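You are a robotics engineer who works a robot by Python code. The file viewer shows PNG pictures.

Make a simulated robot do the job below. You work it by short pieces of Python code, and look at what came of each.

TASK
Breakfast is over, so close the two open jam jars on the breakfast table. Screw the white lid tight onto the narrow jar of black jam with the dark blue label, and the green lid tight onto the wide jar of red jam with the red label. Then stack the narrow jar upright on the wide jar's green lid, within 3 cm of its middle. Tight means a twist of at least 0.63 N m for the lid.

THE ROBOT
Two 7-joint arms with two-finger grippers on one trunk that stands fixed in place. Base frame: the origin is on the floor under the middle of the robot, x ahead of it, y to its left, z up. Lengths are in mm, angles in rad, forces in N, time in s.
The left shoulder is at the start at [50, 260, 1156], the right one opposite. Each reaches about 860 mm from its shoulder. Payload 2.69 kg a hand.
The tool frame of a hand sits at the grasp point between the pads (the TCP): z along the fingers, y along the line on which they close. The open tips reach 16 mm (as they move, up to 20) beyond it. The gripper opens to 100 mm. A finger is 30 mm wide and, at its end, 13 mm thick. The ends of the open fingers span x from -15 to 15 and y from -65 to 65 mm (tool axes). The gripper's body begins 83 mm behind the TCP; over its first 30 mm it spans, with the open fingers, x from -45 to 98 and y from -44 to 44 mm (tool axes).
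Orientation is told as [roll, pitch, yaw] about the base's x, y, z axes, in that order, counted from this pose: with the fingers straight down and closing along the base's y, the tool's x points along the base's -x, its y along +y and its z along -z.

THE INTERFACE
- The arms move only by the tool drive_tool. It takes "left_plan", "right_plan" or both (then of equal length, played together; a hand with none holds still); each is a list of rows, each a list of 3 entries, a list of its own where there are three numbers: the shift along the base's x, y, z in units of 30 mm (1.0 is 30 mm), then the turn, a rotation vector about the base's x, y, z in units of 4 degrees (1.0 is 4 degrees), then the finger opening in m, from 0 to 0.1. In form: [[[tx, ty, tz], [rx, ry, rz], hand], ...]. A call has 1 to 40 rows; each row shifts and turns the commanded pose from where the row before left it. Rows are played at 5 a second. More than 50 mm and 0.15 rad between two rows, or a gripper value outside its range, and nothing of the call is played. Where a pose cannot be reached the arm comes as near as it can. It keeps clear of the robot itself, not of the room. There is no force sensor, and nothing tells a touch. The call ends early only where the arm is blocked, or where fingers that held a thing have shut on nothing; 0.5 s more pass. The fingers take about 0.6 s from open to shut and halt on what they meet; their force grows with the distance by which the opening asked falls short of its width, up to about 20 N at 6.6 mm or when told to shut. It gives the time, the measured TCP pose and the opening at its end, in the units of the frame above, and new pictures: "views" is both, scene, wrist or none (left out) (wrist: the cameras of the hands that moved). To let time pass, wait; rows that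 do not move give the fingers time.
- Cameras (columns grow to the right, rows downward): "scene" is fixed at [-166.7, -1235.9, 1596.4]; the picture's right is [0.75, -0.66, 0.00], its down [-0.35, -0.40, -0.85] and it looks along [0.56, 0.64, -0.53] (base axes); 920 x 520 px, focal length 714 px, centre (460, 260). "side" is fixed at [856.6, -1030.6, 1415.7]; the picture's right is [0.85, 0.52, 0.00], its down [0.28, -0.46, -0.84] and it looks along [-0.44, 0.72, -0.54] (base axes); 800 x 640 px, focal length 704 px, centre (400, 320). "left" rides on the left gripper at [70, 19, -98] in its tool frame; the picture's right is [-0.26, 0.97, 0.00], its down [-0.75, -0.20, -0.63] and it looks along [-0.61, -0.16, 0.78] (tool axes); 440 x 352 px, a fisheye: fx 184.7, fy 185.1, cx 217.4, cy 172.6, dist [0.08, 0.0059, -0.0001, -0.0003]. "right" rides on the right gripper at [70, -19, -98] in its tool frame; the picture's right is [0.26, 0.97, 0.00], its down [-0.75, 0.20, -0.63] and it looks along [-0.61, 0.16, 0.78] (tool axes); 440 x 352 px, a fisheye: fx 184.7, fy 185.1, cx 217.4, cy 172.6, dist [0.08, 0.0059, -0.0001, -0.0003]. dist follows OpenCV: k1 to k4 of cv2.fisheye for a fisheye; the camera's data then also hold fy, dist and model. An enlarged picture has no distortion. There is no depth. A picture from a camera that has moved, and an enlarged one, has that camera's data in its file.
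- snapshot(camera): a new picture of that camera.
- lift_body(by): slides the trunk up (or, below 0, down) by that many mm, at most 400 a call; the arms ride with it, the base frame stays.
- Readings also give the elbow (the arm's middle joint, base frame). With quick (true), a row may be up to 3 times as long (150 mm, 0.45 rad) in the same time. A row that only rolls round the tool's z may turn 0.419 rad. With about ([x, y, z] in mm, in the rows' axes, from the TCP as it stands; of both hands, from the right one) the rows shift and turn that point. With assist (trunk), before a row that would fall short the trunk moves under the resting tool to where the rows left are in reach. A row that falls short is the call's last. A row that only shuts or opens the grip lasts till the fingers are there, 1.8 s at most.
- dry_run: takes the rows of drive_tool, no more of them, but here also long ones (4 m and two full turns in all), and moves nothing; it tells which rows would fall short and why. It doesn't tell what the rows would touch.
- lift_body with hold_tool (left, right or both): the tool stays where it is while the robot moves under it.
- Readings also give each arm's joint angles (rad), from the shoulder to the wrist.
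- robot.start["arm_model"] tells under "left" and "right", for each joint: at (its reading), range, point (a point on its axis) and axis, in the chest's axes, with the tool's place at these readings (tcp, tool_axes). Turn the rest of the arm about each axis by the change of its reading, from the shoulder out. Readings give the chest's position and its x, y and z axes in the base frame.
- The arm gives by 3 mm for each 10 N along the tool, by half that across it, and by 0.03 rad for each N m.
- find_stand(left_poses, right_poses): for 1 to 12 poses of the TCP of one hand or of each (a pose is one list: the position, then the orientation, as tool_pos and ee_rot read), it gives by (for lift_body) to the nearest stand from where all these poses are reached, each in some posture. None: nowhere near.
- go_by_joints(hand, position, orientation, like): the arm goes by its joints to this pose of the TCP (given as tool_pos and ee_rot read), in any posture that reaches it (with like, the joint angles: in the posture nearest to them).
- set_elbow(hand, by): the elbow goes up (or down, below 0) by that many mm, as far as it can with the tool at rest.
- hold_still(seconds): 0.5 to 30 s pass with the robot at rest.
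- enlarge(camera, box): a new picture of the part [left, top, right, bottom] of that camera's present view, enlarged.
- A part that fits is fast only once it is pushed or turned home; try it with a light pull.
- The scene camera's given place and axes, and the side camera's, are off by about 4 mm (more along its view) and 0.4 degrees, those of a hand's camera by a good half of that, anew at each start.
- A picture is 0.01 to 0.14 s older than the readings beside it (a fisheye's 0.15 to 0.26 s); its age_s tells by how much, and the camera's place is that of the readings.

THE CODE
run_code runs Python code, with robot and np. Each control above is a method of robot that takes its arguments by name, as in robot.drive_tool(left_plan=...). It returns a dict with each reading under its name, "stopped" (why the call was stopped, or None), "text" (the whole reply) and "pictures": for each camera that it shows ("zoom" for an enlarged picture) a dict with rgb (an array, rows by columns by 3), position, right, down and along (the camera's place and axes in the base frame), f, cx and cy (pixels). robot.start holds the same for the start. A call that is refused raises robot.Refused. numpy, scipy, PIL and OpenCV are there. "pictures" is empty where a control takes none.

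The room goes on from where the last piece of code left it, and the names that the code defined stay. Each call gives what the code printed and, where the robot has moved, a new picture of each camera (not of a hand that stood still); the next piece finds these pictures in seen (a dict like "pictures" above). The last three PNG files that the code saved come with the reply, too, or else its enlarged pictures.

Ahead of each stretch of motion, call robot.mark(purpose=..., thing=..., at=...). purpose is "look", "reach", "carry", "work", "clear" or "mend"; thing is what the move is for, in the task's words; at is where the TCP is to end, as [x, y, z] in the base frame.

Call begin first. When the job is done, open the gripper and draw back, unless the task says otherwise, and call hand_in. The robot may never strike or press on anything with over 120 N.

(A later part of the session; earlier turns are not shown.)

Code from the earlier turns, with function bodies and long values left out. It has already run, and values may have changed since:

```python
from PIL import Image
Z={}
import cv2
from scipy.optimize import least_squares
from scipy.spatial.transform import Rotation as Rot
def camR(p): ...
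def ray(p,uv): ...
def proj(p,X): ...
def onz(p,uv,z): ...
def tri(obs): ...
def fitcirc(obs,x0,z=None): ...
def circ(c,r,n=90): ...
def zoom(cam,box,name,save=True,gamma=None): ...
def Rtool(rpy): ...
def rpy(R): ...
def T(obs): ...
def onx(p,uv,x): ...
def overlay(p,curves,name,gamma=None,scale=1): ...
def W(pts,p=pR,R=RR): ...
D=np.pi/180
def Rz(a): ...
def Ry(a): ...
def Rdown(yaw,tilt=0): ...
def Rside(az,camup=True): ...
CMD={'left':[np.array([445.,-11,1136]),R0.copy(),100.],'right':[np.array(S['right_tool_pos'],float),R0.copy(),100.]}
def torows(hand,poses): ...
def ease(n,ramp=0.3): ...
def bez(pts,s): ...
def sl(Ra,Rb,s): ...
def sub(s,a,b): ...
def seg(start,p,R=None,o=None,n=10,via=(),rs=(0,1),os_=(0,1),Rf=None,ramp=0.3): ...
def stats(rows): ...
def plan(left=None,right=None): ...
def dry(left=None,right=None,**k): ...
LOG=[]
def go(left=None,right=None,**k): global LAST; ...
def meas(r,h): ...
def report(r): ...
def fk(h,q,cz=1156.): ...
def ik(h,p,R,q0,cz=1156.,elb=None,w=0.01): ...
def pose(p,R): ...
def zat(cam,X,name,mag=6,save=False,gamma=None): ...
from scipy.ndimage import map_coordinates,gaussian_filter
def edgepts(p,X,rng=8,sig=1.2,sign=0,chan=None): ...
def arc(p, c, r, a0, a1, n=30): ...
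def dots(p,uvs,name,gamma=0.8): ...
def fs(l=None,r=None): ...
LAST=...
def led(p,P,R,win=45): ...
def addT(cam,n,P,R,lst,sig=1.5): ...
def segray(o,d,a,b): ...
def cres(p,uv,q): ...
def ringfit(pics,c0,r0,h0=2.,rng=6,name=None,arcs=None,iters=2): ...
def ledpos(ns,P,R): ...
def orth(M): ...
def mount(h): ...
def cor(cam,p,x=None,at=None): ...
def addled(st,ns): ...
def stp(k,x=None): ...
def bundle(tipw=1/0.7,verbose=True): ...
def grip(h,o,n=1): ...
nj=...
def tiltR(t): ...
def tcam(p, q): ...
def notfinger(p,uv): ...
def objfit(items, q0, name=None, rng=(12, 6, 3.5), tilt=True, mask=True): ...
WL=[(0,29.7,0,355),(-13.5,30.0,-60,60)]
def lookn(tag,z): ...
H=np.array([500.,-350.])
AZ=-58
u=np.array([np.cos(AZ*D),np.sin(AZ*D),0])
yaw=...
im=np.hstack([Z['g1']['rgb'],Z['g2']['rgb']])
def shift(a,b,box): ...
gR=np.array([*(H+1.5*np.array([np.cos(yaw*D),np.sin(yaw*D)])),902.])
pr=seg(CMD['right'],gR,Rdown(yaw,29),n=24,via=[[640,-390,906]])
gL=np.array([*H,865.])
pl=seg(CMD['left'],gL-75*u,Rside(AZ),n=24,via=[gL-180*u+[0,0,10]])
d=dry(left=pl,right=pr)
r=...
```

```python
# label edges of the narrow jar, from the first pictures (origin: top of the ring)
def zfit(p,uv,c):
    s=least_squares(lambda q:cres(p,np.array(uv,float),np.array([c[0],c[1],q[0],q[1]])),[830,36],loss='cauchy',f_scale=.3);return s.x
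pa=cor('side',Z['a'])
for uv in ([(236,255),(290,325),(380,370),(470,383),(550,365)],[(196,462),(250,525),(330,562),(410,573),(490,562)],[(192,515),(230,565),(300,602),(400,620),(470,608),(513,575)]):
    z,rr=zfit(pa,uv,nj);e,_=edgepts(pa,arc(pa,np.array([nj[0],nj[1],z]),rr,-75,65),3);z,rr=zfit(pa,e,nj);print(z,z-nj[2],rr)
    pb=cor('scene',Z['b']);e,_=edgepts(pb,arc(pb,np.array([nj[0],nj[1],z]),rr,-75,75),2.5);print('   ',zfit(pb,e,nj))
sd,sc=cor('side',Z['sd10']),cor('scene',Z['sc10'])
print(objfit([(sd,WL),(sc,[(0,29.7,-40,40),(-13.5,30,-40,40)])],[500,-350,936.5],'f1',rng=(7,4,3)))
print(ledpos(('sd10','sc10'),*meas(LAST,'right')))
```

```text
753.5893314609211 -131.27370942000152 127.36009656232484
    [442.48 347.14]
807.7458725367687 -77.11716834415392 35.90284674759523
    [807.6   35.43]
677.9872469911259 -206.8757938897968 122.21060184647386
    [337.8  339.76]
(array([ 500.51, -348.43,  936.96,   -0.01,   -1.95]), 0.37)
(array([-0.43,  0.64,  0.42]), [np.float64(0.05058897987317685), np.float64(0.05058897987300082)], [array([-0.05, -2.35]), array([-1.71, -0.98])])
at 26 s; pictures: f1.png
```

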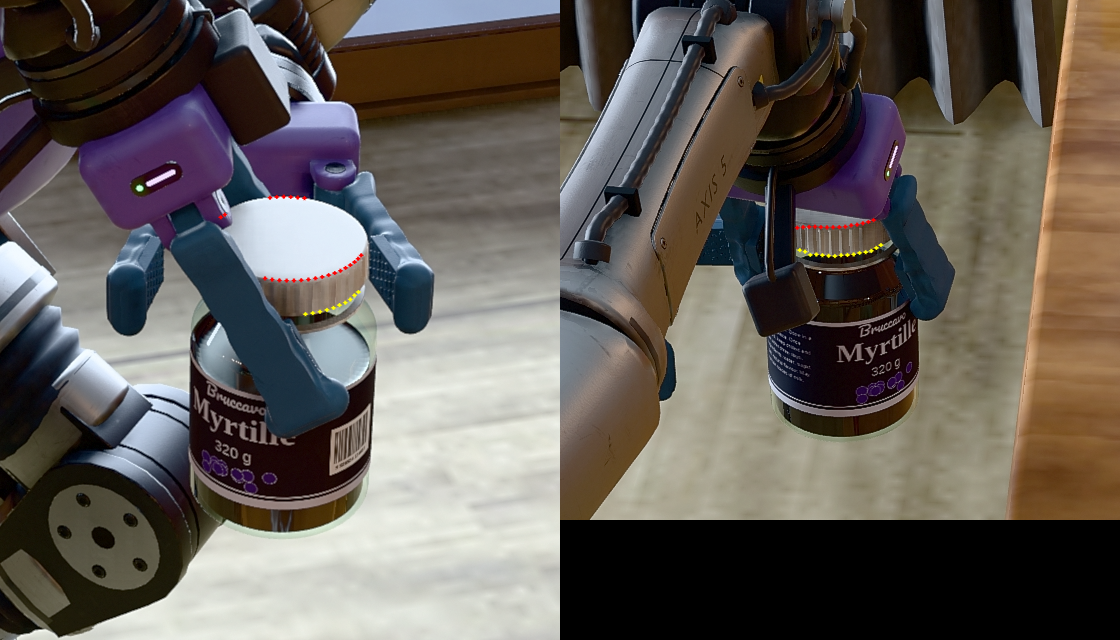

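```python
tl=gL-1.5*u
robot.mark(purpose='reach',thing='narrow jar of black jam',at=tl.tolist())
ps=seg(CMD['left'],tl,n=6);ps+=[[tl.copy(),Rside(AZ),100.],[tl.copy(),Rside(AZ),0.]]
r=go(left=ps)
zoom('right',[130,60,310,270],'r11',False);print(shift('r9a','r11',(150,30,300,140)))
zat('side',[*H,895],'sd11',4,True,0.7);zat('scene',[*H,895],'sc11',4.5,True,0.7);zoom('left',[110,10,330,230],'l11',True,0.5)
```

```text
left (8, np.float64(15.4), np.float64(0.0))
t 28.2 stopped None chest [-0.4, -0.4, 1056.2]
left [ 501.  -348.7  865.9] dp [1.79 0.03 0.9 ] drot(mrad) [-0.11 -0.17  3.7 ] open 68.5 q [1.211, -0.346, -1.778, 1.035, -0.721, -0.494, -1.054] elb [334.4, 129.4, 944.8]
right [ 501.1 -350.4  901.2] dp [-0.17 -1.19 -0.8 ] drot(mrad) [-2.62  0.9  -5.47] open 69.2 q [1.267, 1.311, -1.143, 1.965, 1.506, -1.22, 0.086] elb [151.0, -570.4, 1029.8]
((-0.1596897341606649, 0.0662294819796827), 0.443775446150038)
at 28 s; pictures: scene, left, side, sd11.png, sc11.png, l11.png
```

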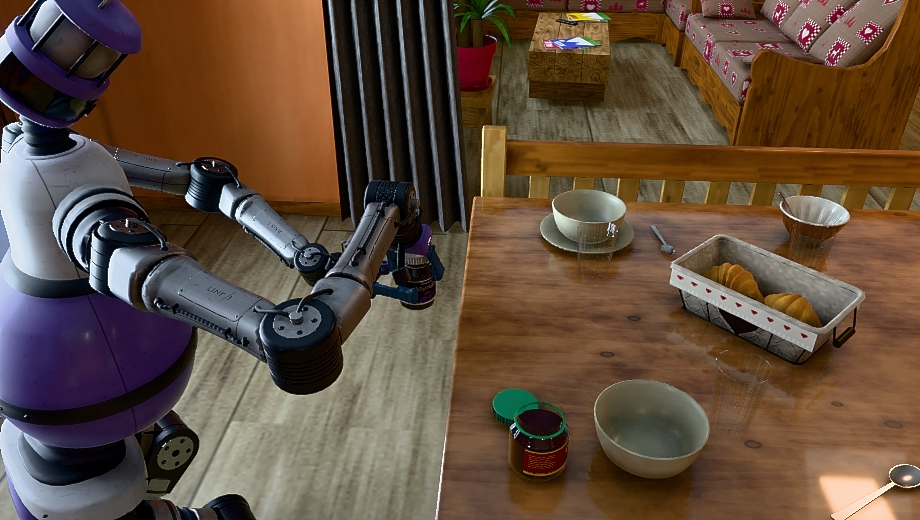

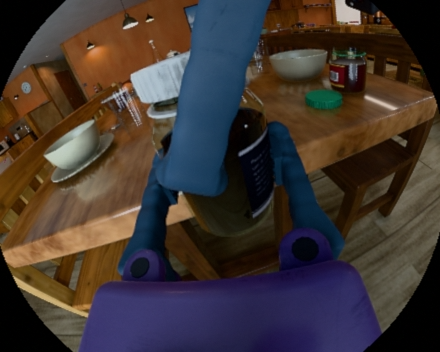

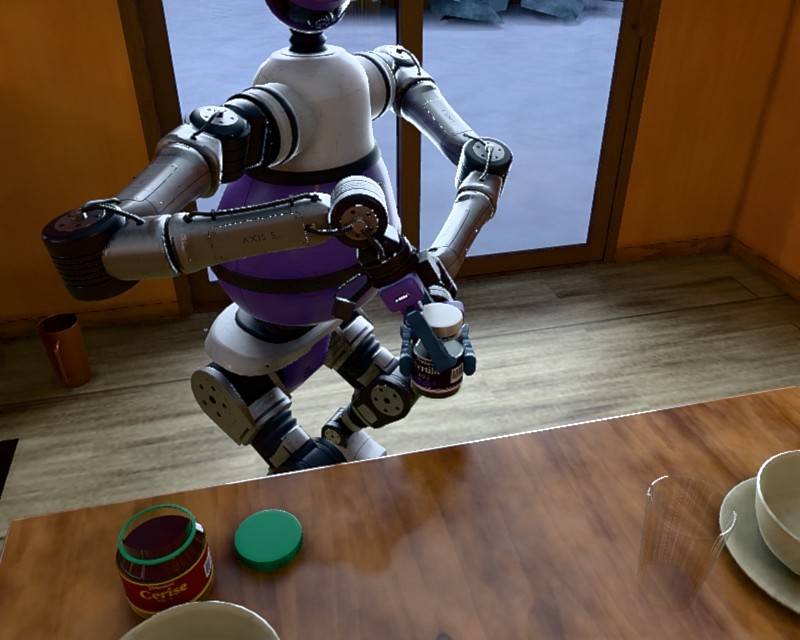

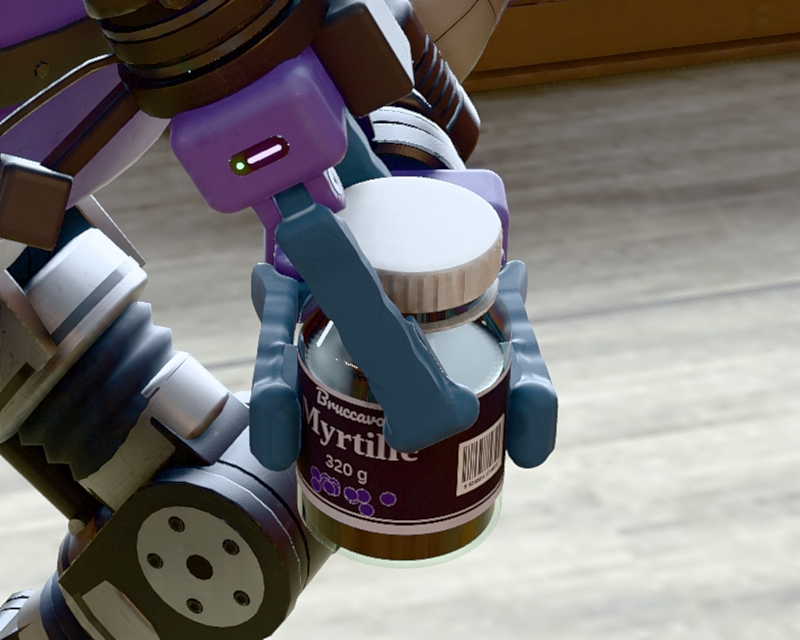

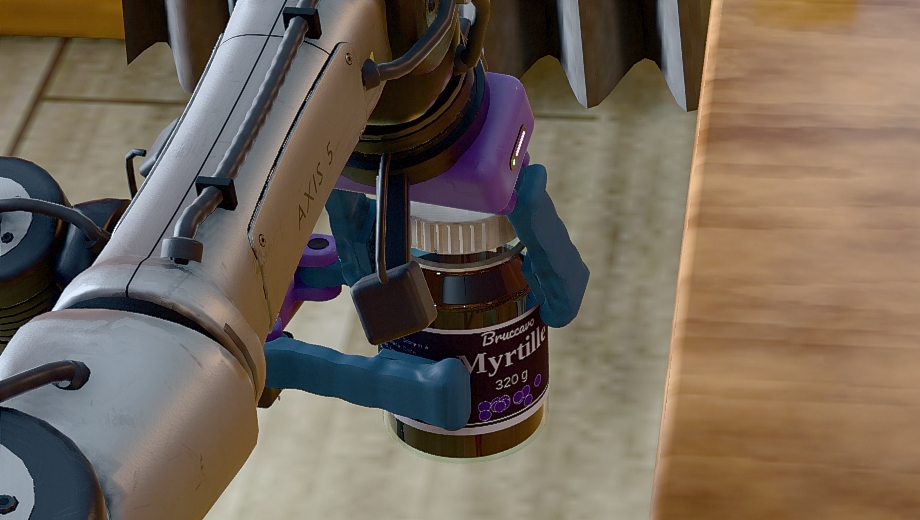

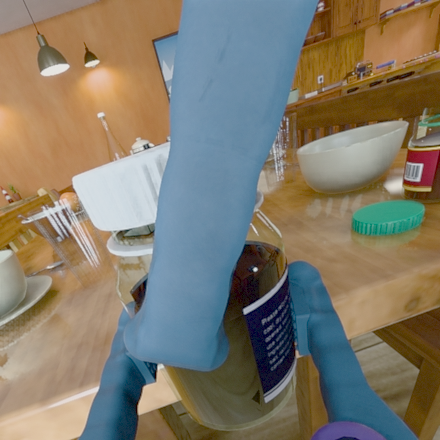

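```python
def roll(start,y0,y1,n,ramp=0.25,dz=0,o=None):
    p,R,o0=start
    return [[p+[0,0,dz*s],Rz((y1-y0)*s)@R,o0 if o is None else o] for s in ease(n,ramp)]
tr=np.array([500.2,-349.3,938.5])
a=grip('right',84)
b=seg(a[-1],tr,n=6,Rf=lambda s:Rdown(32+24*s,29*(1-s)),ramp=.2)
c=roll(b[-1],56,190,8)
d=dry(right=a+b+c)
d2=dry(right=a+b+c+roll(c[-1],190,-130,20))
if 'every row' in d['text']:
    robot.mark(purpose='reach',thing='white lid',at=tr.tolist())
    r=go(right=a+b+c);print(r['text'])
    zat('side',[*H,910],'sd12',5,True,0.7);zat('scene',[*H,910],'sc12',5,True,0.7);zoom('left',[110,10,330,230],'l12',True,0.5);zoom('right',[120,70,320,250],'r12',False)
```

```text
right (15, np.float64(7.0), np.float64(0.354))
every row is in reach
right (35, np.float64(7.0), np.float64(0.354))
every row is in reach
right (15, np.float64(7.0), np.float64(0.354))
t 32.0 stopped None chest [0.2, -0.3, 1056.9]
left [ 499.3 -349.1  863.8] dp [ 0.09 -0.37 -1.2 ] drot(mrad) [0.79 0.1  1.7 ] open 68.5 q [1.208, -0.346, -1.778, 1.033, -0.728, -0.49, -1.051] elb [334.4, 129.4, 944.8]
right [ 499.6 -349.6  937.2] dp [-0.6 -0.3 -1.3] drot(mrad) [-1.33  1.79  2.06] open 83.6 q [1.489, 0.981, -1.201, 1.663, 1.553, -1.878, -2.646] elb [247.1, -522.7, 1048.8]
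clock: 32.0
left_tool_pos: [499.3, -349.1, 863.8]
left_ee_rot: [-0.435, 1.57, 1.696]
left_opening: 68.5
left_joint angles: [1.208, -0.346, -1.778, 1.033, -0.728, -0.49, -1.051]
left_elbow: [334.4, 129.4, 944.8]
right_tool_pos: [499.6, -349.6, 937.2]
right_ee_rot: [0.001, -0.002, -2.965]
right_opening: 83.6
right_joint angles: [1.489, 0.981, -1.201, 1.663, 1.553, -1.878, -2.646]
right_elbow: [247.1, -522.7, 1048.8]
right joints allow a turn about the tool's z of: [5.585, -0.349]
trunk travel left (down, up): [-114.0, 209.0]
chest position: [0.2, -0.3, 1056.9]
chest axes: [[1.0, 0.0, -0.0004], [0.0, 1.0, 0.0003], [0.0004, -0.0003, 1.0]]
at 32 s; pictures: scene, right, left, side, sd12.png, sc12.png, l12.png
```

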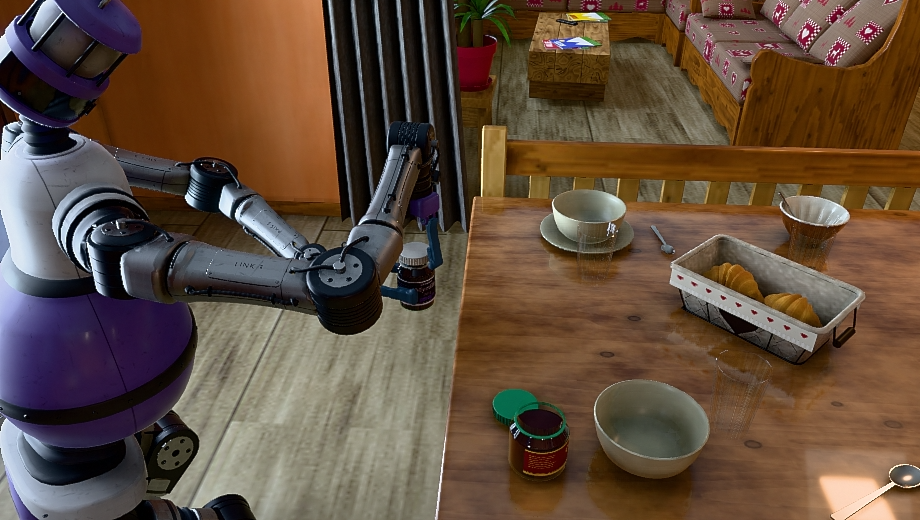

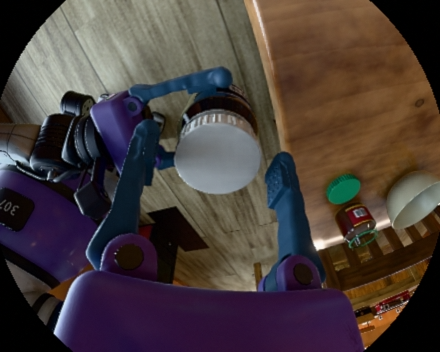

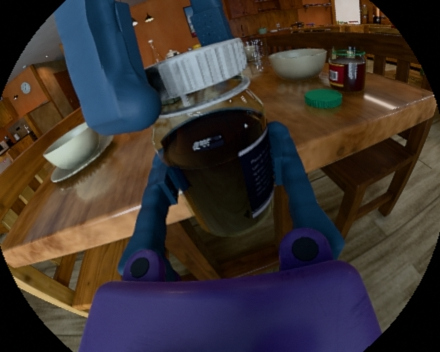

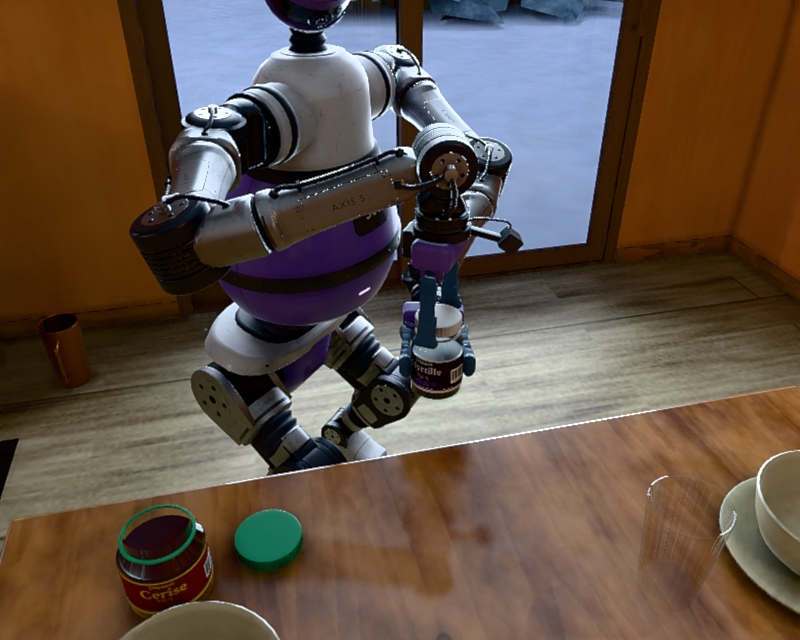

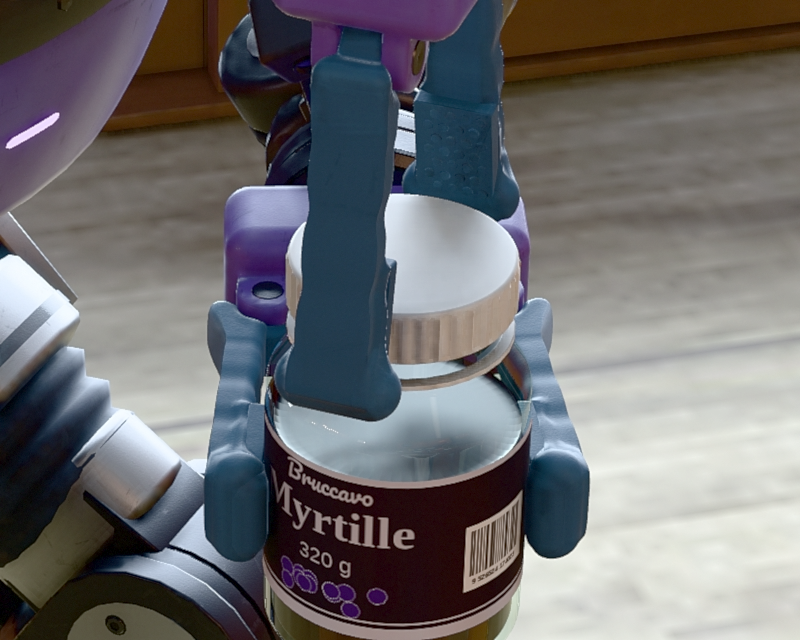

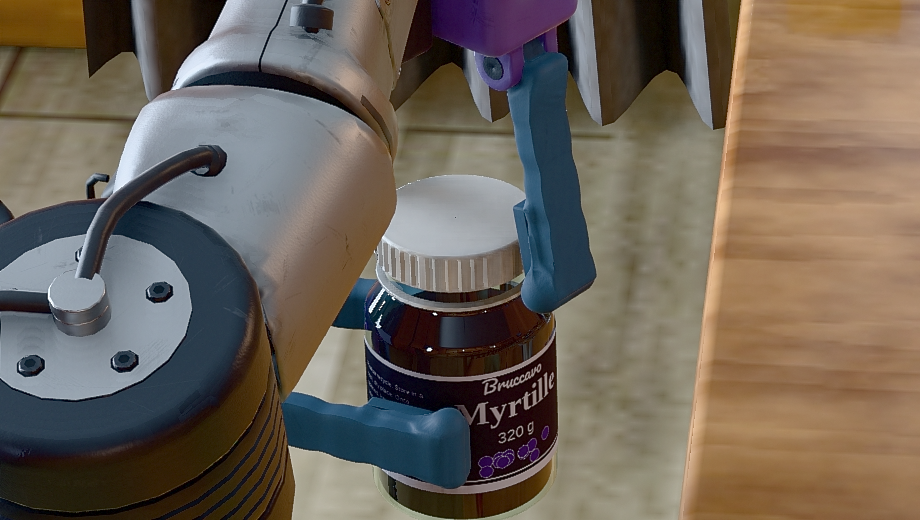

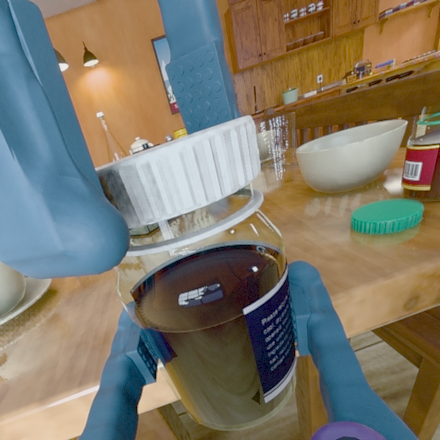

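```python
sd,sc=cor('side',Z['sd12']),cor('scene',Z['sc12'])
print('lid',objfit([(sd,WL),(sc,[(0,29.7,-70,220),(-13.5,30,-60,50)])],[500,-349.5,935.5],'f1',rng=(7,4,3)))
def lidtool(name,L,q0,save=None,rng=(12,6,3.5),tilt=True):
    rc=cor('right',Z[name],at=(np.zeros(3),CMD['right'][1]));return objfit([(rc,L)],q0,save,rng=rng,tilt=tilt)
print('lid rel. to TCP',lidtool('r12',WL,[0,0,-2.5],'f2'))
# label calibration
pa,pb=cor('side',Z['a']),cor('scene',Z['b'])
def zonly(p,uv,c,r): return least_squares(lambda q:cres(p,np.array(uv,float),np.array([c[0],c[1],q[0],r])),[830]).x[0]
print(zonly(pa,[(290,322),(380,367),(470,381),(550,363)],nj,35.6)-nj[2],zonly(pb,[(380,262),(440,272),(500,263)],nj,35.6)-nj[2])
NJ=[(-1.64,29.53,-60,60),(-77.15,35.65,-70,70)]
print('jar0',objfit([(pa,NJ),(pb,NJ)],nj[:3],rng=(3,2.5)))
print('jar',objfit([(sd,NJ),(sc,NJ)],[500,-349.5,914.8],'f3',rng=(5,3,2.5)))
```

```text
lid (array([ 499.31, -349.78,  936.47,   -0.88,   -0.43]), 0.28)
lid rel. to TCP (array([ 3.3 ,  1.  , -1.89, -1.91,  6.32]), 0.17)
-69.43957543914996 -60.17981976588317
jar0 (array([ 777.22, -263.87,  884.83,    0.07,   -0.1 ]), 0.05)
jar (array([ 499.77, -350.45,  915.62,    0.04,    0.1 ]), 0.09)
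at 32 s; pictures: f1.png, f2.png, f3.png
```

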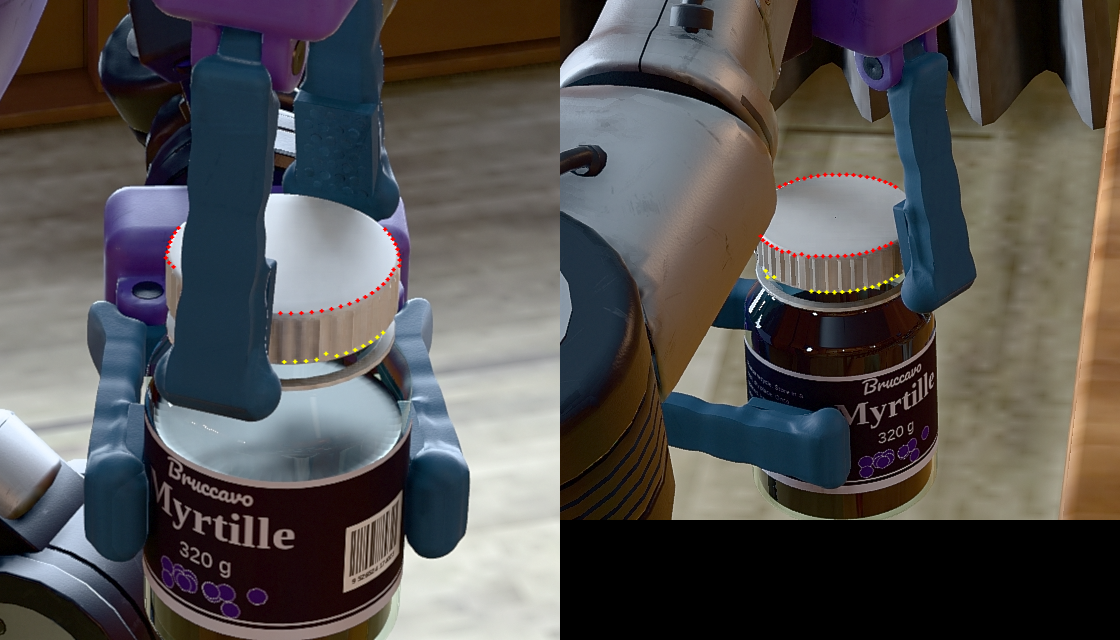

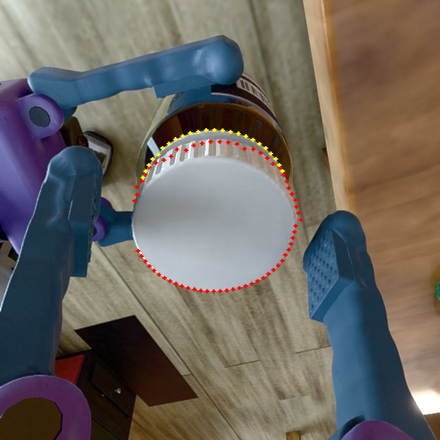

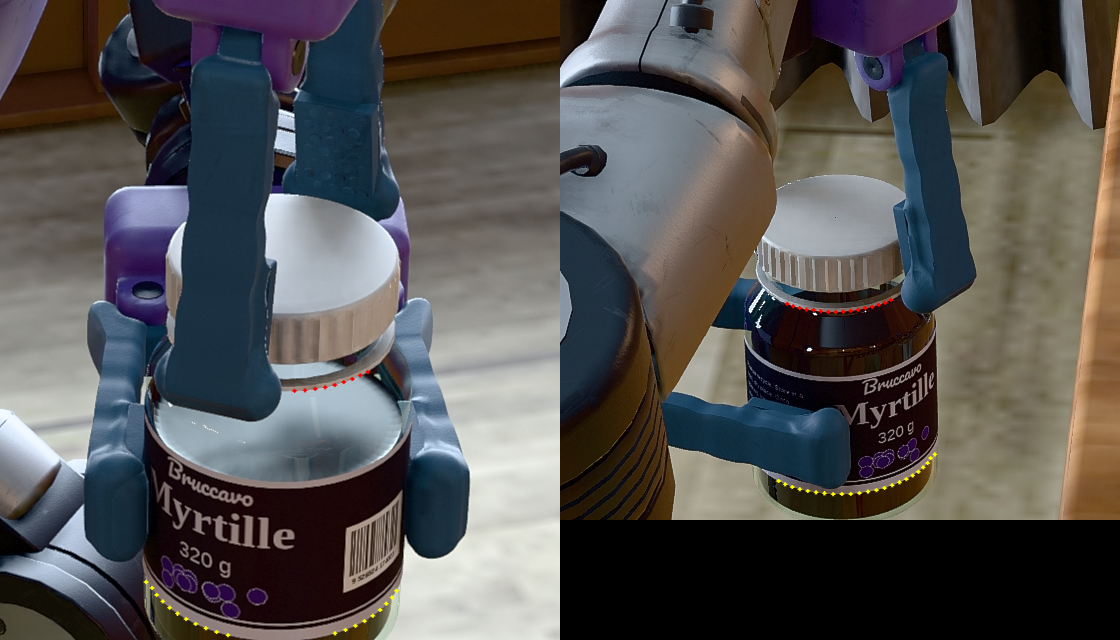

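```python
YAW=190.
c0=CMD['right'];robot.mark(purpose='work',thing='white lid',at=(c0[0]+[0,-.6,-7]).tolist())
a=grip('right',0);a+=[[c0[0]+[0,-0.6,-2],Rdown(YAW-3),0.]]
b=roll(a[-1],YAW-3,YAW-110,8,dz=-1.2)
try: r=go(right=a+b)
except robot.Refused as e:
    print('refused',e);b=roll(a[-1],YAW-3,YAW-110,8);r=go(right=a+b)
YAW-=110
def lookH(tag,zl,zj=915,L=None,J=None,show=True):
    zat('side',[*H,905],'sd'+tag,5,show,0.7);zat('scene',[*H,910],'sc'+tag,5,False);zoom('left',[130,20,310,200],'l'+tag,show,0.5);zoom('right',[150,75,290,215],'r'+tag,show,0.8)
    sd,sc=cor('side',Z['sd'+tag]),cor('scene',Z['sc'+tag])
    j=objfit([(sd,NJ),(sc,NJ)],[499.8,-350.4,zj],rng=(5,3,2.5));print('jar',j)
    l=objfit([(sd,WL),(sc,[(0,29.7,-70,220),(-13.5,30,-60,50)])],[*j[0][:2],zl],rng=(7,4,3));print('lid',l,'height over ring',l[0][2]-j[0][2])
lookH('13',934,915)
```

```text
right (10, np.float64(2.1), np.float64(0.282))
t 34.8 stopped None chest [0.9, -0.1, 1055.8]
left [ 499.6 -349.2  863.3] dp [ 0.39 -0.47 -1.7 ] drot(mrad) [ 3.1   2.19 -0.3 ] open 68.5 q [1.211, -0.346, -1.78, 1.033, -0.719, -0.489, -1.052] elb [334.4, 129.4, 944.8]
right [ 500.8 -350.6  937.3] dp [ 0.6 -0.7  2. ] drot(mrad) [ 0.65 -2.14  7.74] open 59.4 q [1.501, 0.986, -1.22, 1.665, 1.559, -1.864, -0.735] elb [247.4, -525.4, 1049.4]
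jar (array([ 500.09, -350.75,  915.06,    0.1 ,    0.13]), 0.08)
lid (array([ 499.71, -349.76,  934.53,   -0.92,   -0.32]), 0.13) height over ring 19.467981928673908
at 35 s; pictures: scene, right, left, side, sd13.png, l13.png, r13.png
```

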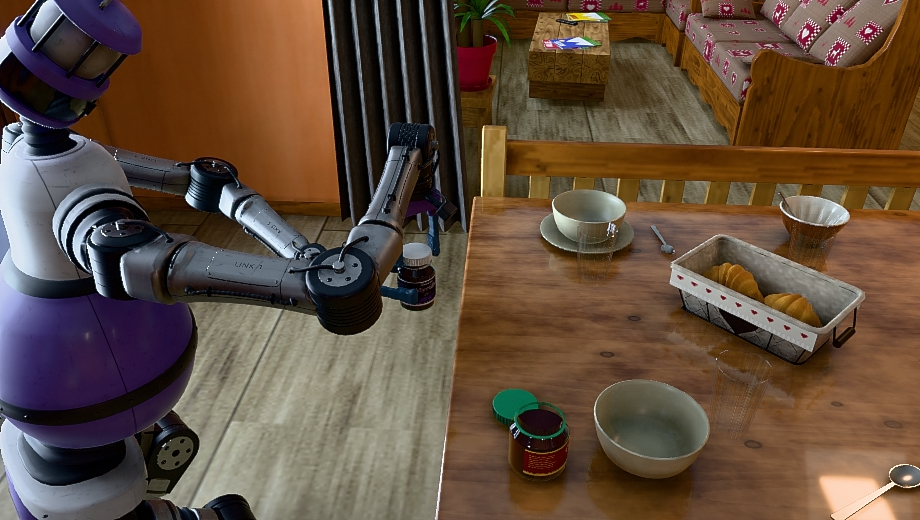

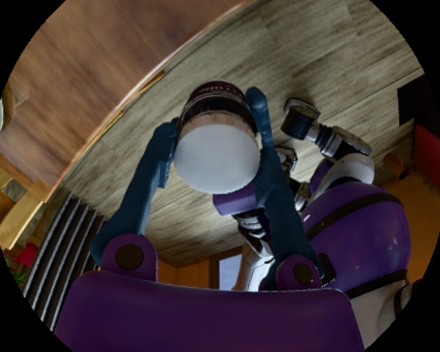

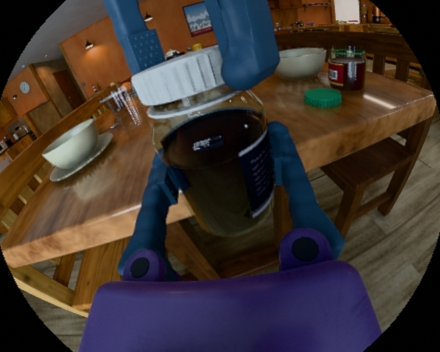

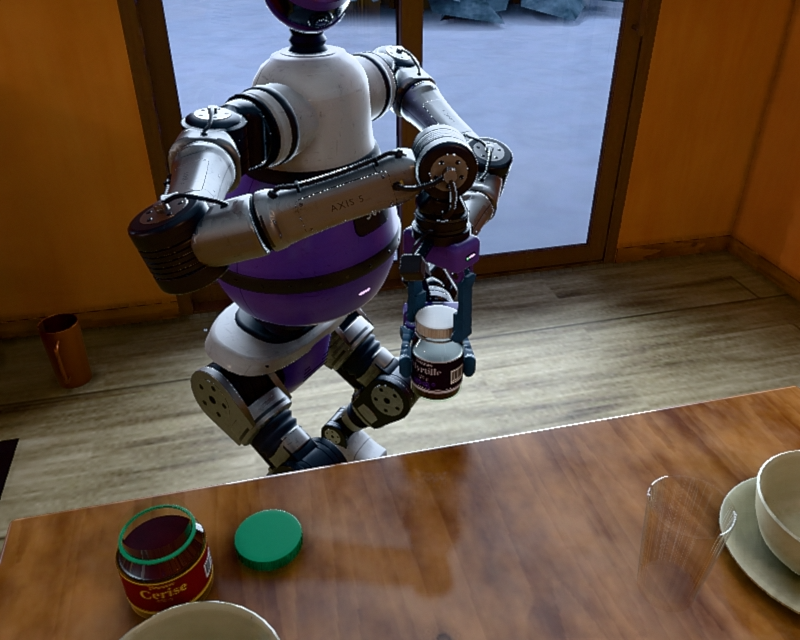

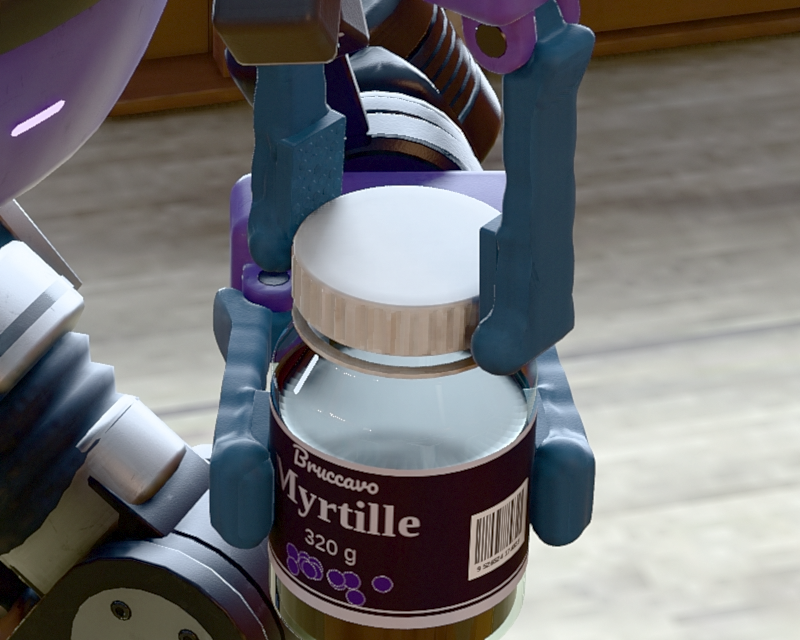

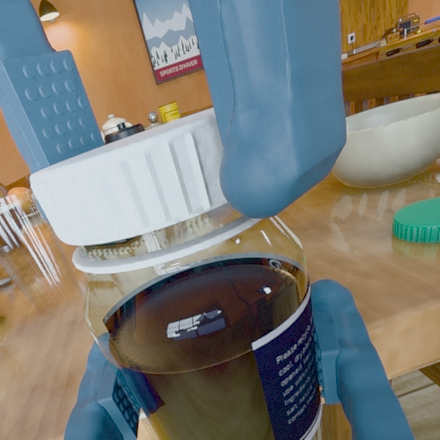

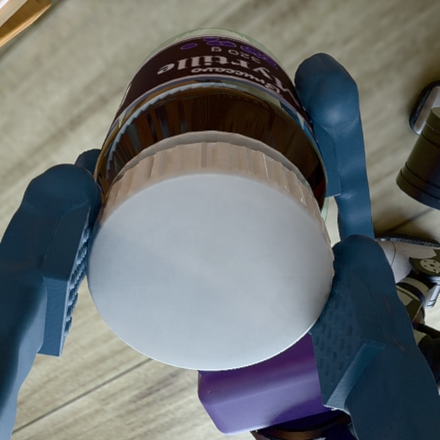

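```python
def turn(deg,n,dz=None):
    global YAW
    r=go(right=roll(CMD['right'],YAW,YAW-deg,n,dz=-deg/360*4.5 if dz is None else dz));YAW-=deg;print('yaw',YAW);return r
r=turn(143,9)
lookH('14',932.7,915)
```

```text
right (9, np.float64(0.2), np.float64(0.337))
t 36.9 stopped None chest [0.9, -0.1, 1055.6]
left [ 499.4 -349.2  863.4] dp [ 0.19 -0.47 -1.6 ] drot(mrad) [ 1.76  0.36 -8.3 ] open 68.5 q [1.211, -0.342, -1.777, 1.033, -0.733, -0.476, -1.044] elb [331.8, 130.1, 945.0]
right [ 499.8 -349.   934.9] dp [-0.4   0.9   1.39] drot(mrad) [-3.58  0.4   8.55] open 59.4 q [1.485, 0.981, -1.201, 1.665, 1.548, -1.876, 1.761] elb [250.9, -520.4, 1047.9]
yaw -63.0
jar (array([ 499.82, -350.69,  915.29,    0.07,    0.15]), 0.07)
lid (array([ 499.34, -349.77,  933.17,   -1.04,   -0.43]), 0.2) height over ring 17.874621918284333
at 37 s; pictures: scene, right, left, side, sd14.png, l14.png, r14.png
```

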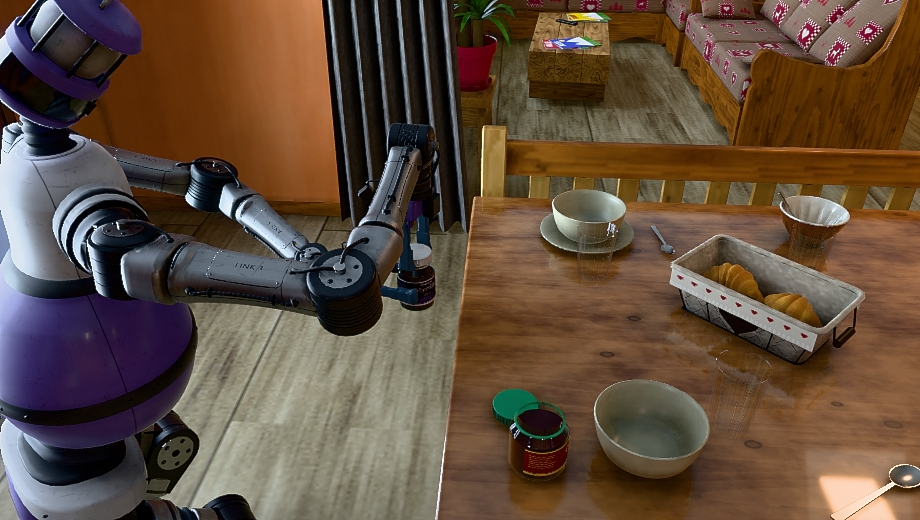

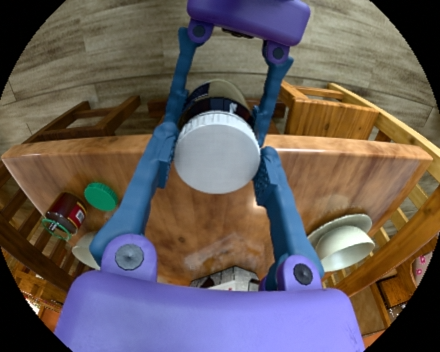

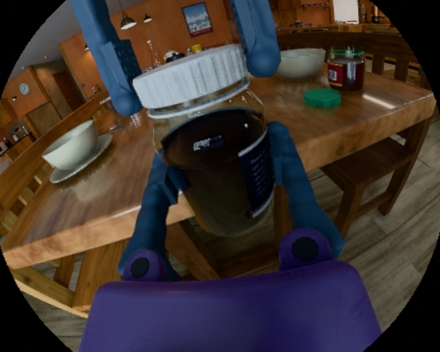

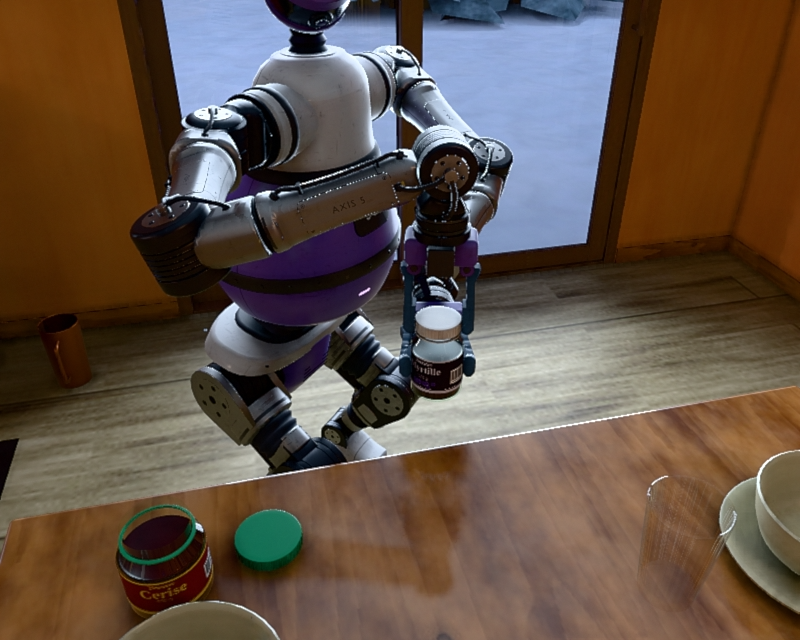

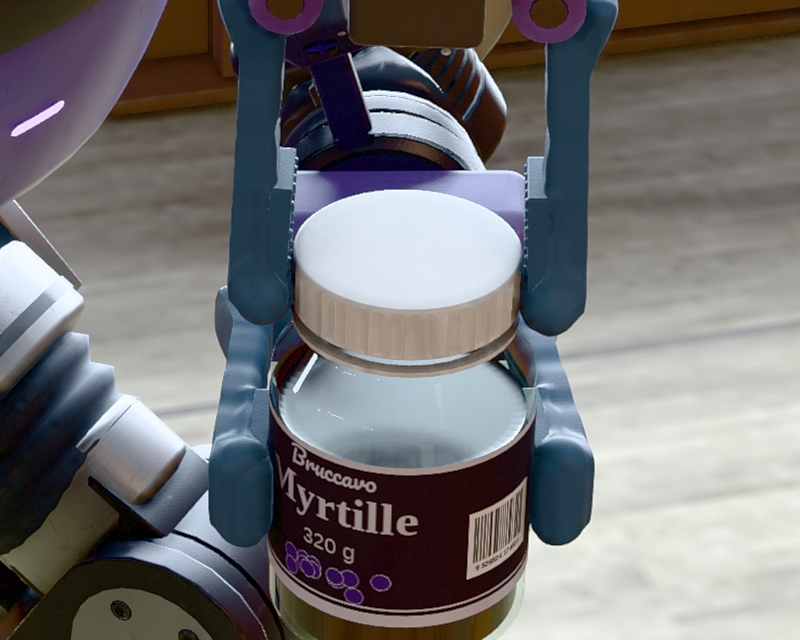

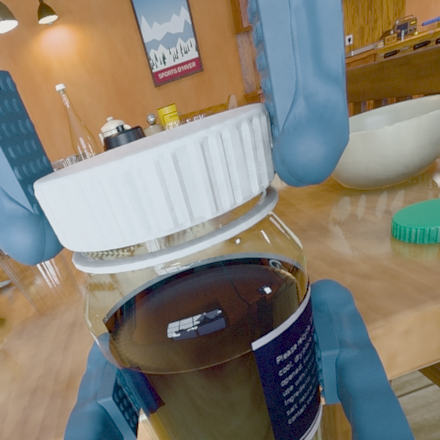

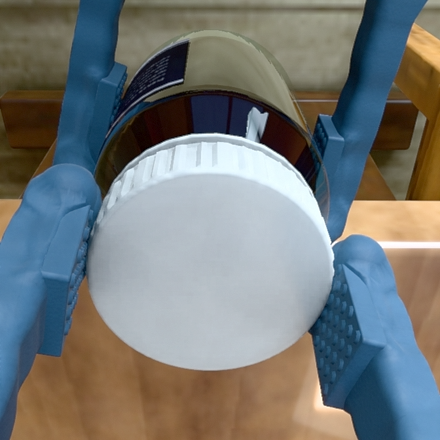

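```python
def gray(p,g=.6): return (255*(cv2.cvtColor(p['rgb'],cv2.COLOR_RGB2GRAY)/255.)**g).astype(np.float32)
def ecc(A,B,box):
    l,t,rr,bb=box;Wm=np.array([[1,0,l],[0,1,t]],np.float32)
    try: cc,Wm=cv2.findTransformECC(A[t:bb,l:rr].copy(),B,Wm,cv2.MOTION_TRANSLATION,(3,100,1e-5),None,5)
    except cv2.error: return np.array([np.nan]*2),0
    return Wm[:,2]-[l,t],cc
def rezoom(b,a):
    s=a['f']/b['f'];return cv2.warpAffine(gray(b),np.array([[s,0,a['cx']-s*b['cx']],[0,s,a['cy']-s*b['cy']]]),a['rgb'].shape[1::-1],flags=cv2.INTER_CUBIC)
def lyaw(a,b,boxes):
    a,b=Z[a],Z[b];A=gray(a);B=rezoom(b,a);c=cor('left',a,at=(np.zeros(3),Rside(AZ)));out=[]
    for box in boxes:
        d,cc=ecc(A,B,box);m=np.array([(box[0]+box[2])/2,(box[1]+box[3])/2]);r0,r1=ray(c,[m,m+d])
        out.append((round(1000*float(np.arctan2(r0[1],r0[0])-np.arctan2(r1[1],r1[0])),1),round(cc,2)))
    return out
BX=[(335,105,435,185),(370,5,435,55)];LB=(262,345,310,420)
print(lyaw('l13','l12',BX),lyaw('l13','l14',BX+[(150,5,210,85)]),ecc(gray(Z['l13']),gray(Z['l14']),LB))
r=turn(37,4)
lookH('15',932.5,915)
print(lyaw('l13','l15',BX),ecc(gray(Z['l13']),gray(Z['l15']),LB))
```

```text
[(-3.9, 0.93), (1.8, 0.98)] [(2.8, 0.99), (-4.3, 0.99), (-4.6, 0.98)] (array([0.  , 0.01]), 0.9862095820685511)
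right (4, np.float64(0.1), np.float64(0.189))
t 38.2 stopped None chest [0.8, -0.1, 1056.0]
left [ 499.1 -348.7  864. ] dp [-0.11  0.03 -1.  ] drot(mrad) [  0.4    0.69 -17.3 ] open 67.5 q [1.21, -0.339, -1.773, 1.035, -0.749, -0.469, -1.031] elb [333.8, 132.0, 945.7]
right [ 500.7 -350.1  934.4] dp [ 0.5  -0.2   1.35] drot(mrad) [-0.66  2.14 24.33] open 59.4 q [1.489, 0.983, -1.21, 1.665, 1.552, -1.868, 2.393] elb [248.3, -523.3, 1047.2]
yaw -100.0
jar (array([ 500.23, -350.16,  915.42,   -1.58,   -0.28]), 0.08)
lid (array([ 500.85, -349.79,  933.33,   -1.67,    0.79]), 0.22) height over ring 17.907332763232716
[(-9.2, 0.97), (-16.6, 0.99)] (array([-7.13,  4.28]), 0.8875723277586007)
at 38 s; pictures: scene, right, left, side, sd15.png, l15.png, r15.png
```

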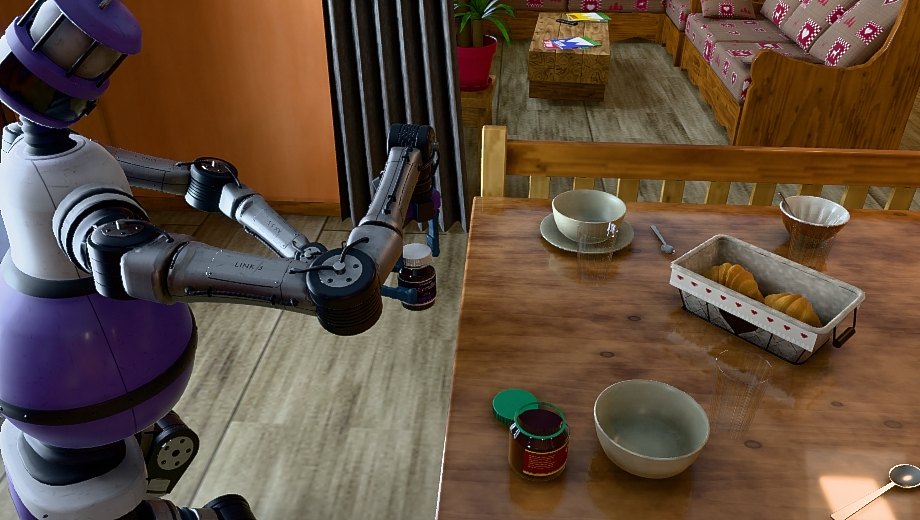

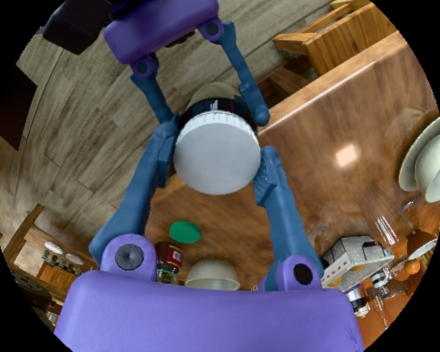

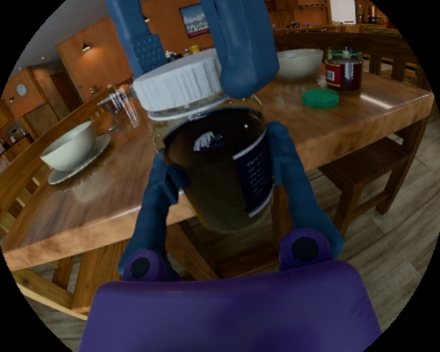

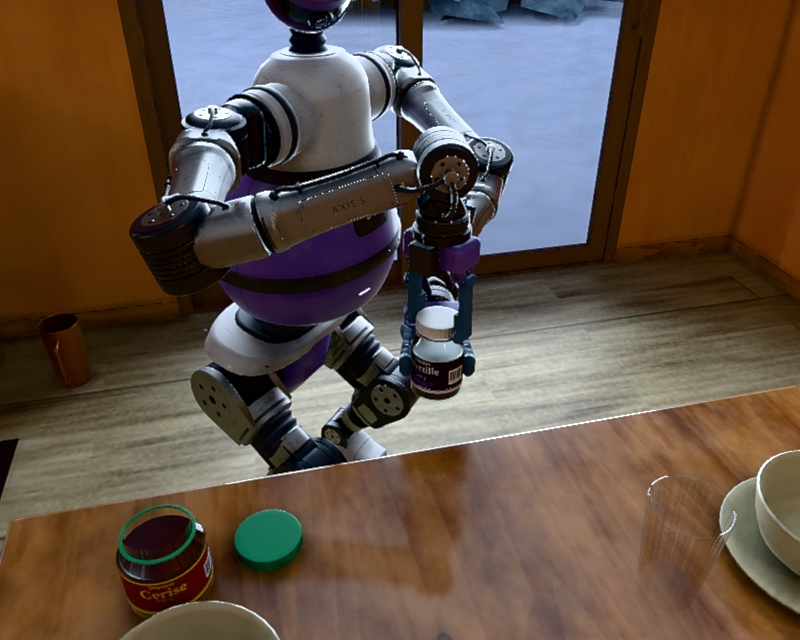

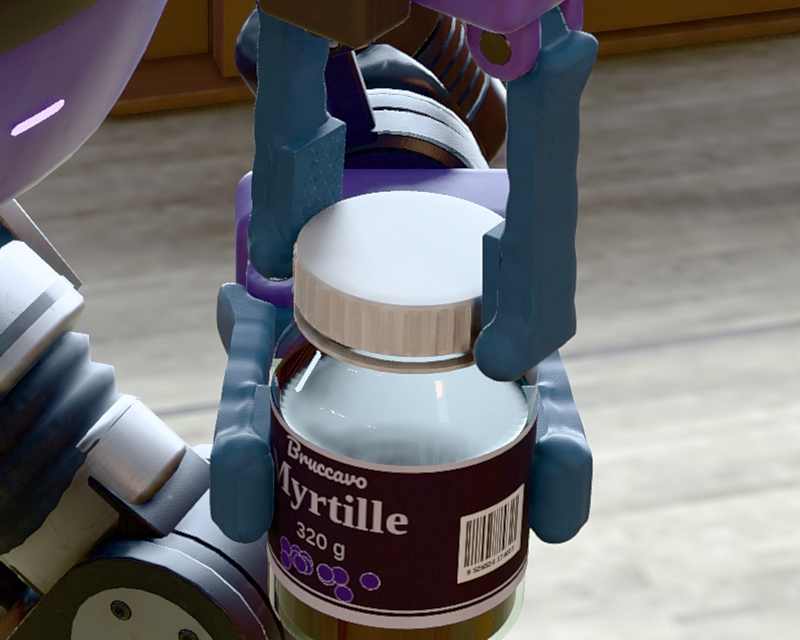

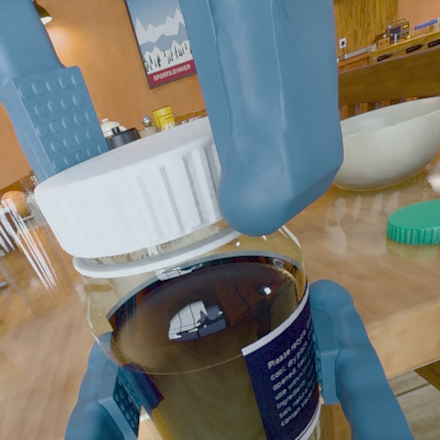

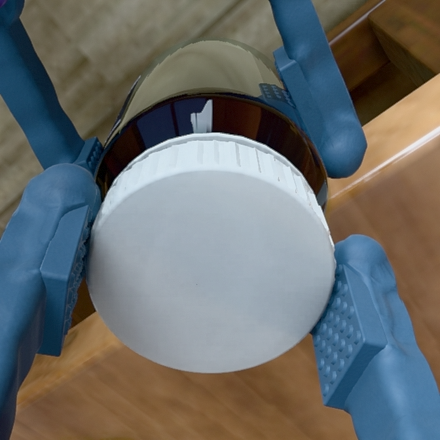

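```python
def yawfk(r,h):
    P,Q,_=fk(h,r[h+'_joint angles']);return Q
for r,y in zip(LOG[-4:],(190,80,-63,-100)):
    print(1000*Rot.from_matrix(yawfk(r,'right')@Rdown(y).T).as_rotvec(),1000*Rot.from_matrix(yawfk(r,'left')@Rside(AZ).T).as_rotvec(),r['chest axes'][0])
def unwrap(p,q,r,z0,z1,a0,a1,da=.25,dz=.15):
    T=tiltR(q[3:5]);A,Zz=np.meshgrid(np.arange(a0,a1,da)*D,np.arange(z1,z0,-dz))
    X=np.stack([r*np.cos(A),r*np.sin(A),Zz],-1).reshape(-1,3)@T.T+q[:3];uv=proj(p,X).reshape(*A.shape,2).astype(np.float32)
    return cv2.remap(p['rgb'],uv[...,0],uv[...,1],cv2.INTER_CUBIC)
def ridge(name,rad=29.7,q0=(0,0,-2.5)):
    rc=cor('right',Z[name],at=(np.zeros(3),Rdown(0)))
    q,e=objfit([(rc,[(0,rad,70,290)])],q0,rng=(8,4,3),tilt=False)
    im=unwrap(rc,q,rad+.6,-12,-3,140,250,.125).astype(float).mean(2);im=im-gaussian_filter(im,(0,40));im=np.clip(128+im/np.percentile(np.abs(im),90)*70,0,255).astype(np.uint8)
    return im,q
ims=[]
for t in ('13','14','15'):
    im,q=ridge('r'+t);print(q);ims.append(np.pad(im,((0,4),(0,0))))
Image.fromarray(np.vstack(ims)).save('ridges.png')
def label(tag,J=None,c=(499.8,-350.4,915)):
    sd,sc=cor('side',Z['sd'+tag]),cor('scene',Z['sc'+tag]);j=objfit([(sd,NJ),(sc,NJ)],c,rng=(5,3,2.5))[0]
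    return unwrap(sd,j,35.6,-75,-30,-125,0),j
def labrot(a,b):
    A=cv2.cvtColor(a,cv2.COLOR_RGB2GRAY).astype(np.float32);B=cv2.cvtColor(b,cv2.COLOR_RGB2GRAY).astype(np.float32)
    m=cv2.matchTemplate(B,A[20:-20,170:-30],cv2.TM_CCOEFF_NORMED);_,v,_,loc=cv2.minMaxLoc(m);return (loc[0]-170)*.25,round(v,2)
L13=label('13')[0];print(labrot(L13,label('14')[0]),labrot(L13,label('15')[0]))
zoom('left',[130,20,310,200],'l15b',False);print(lyaw('l13','l15b',BX+[(150,5,200,85)]))
```

```text
[-0.79  2.66  0.82] [ 1.48 -1.66 -0.18] [1.0, 0.0, -0.0004]
[ 1.08 -1.33  9.17] [3.1  2.75 0.4 ] [1.0, 0.0, -0.0003]
[-3.72  1.74  9.92] [ 4.9   0.52 -9.38] [1.0, 0.0, -0.0003]
[-0.89  1.33 23.3 ] [  0.19   0.75 -16.86] [1.0, 0.0, -0.0003]
[ 0.55  0.07 -2.94 -0.   -0.  ]
[ 1.21  0.13 -3.77  0.    0.  ]
[ 1.16  0.25 -2.79  0.   -0.  ]
(-0.5, 0.98) (-5.25, 0.99)
[(-9.2, 0.97), (-16.6, 0.99), (-16.3, 0.99)]
at 38 s; pictures: ridges.png
```

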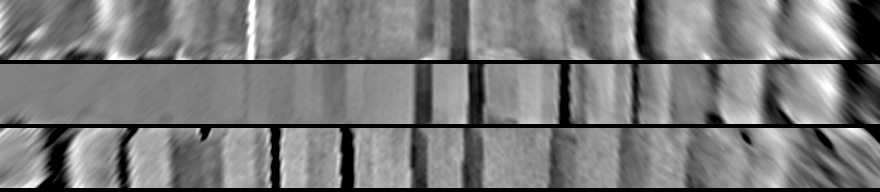

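```python
def gauge(r):
    a=1000*Rot.from_matrix(yawfk(r,'right')@CMD['right'][1].T).as_rotvec()[2];b=1000*Rot.from_matrix(yawfk(r,'left')@CMD['left'][1].T).as_rotvec()[2];print('give by joints: right',round(a,1),'left',round(b,1))
r=turn(8,2,dz=2.5);gauge(r)
lookH('16',933.5,916)
print(lyaw('l13','l16',BX[1:]+[(150,5,200,85)]),labrot(L13,label('16')[0]))
im,q=ridge('r16');print(q);ims.append(np.pad(im,((0,4),(0,0))));Image.fromarray(np.vstack(ims)).save('ridges.png')
```

```text
right (2, np.float64(1.2), np.float64(0.07))
t 39.2 stopped None chest [0.9, -0.1, 1056.0]
left [ 499.1 -349.6  865.2] dp [-0.11 -0.87  0.2 ] drot(mrad) [  1.44   1.07 -25.3 ] open 67.5 q [1.211, -0.337, -1.772, 1.037, -0.756, -0.459, -1.026] elb [335.6, 131.1, 945.4]
right [ 500.1 -350.1  935. ] dp [-0.1  -0.2  -0.55] drot(mrad) [ 0.59  1.91 28.96] open 58.1 q [1.485, 0.983, -1.203, 1.665, 1.55, -1.871, 2.527] elb [246.6, -524.2, 1046.1]
yaw -108.0
give by joints: right 28.0 left -26.7
jar (array([ 499.86, -350.48,  916.38,   -1.57,   -0.36]), 0.07)
lid (array([ 499.01, -348.82,  933.84,   -2.29,   -1.21]), 0.19) height over ring 17.46028174642413
[(-24.5, 0.99), (-24.7, 0.66)] (-5.75, 0.99)
[ 2.02  0.26 -3.2   0.    0.  ]
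at 39 s; pictures: scene, right, left, side, l16.png, r16.png, ridges.png
```

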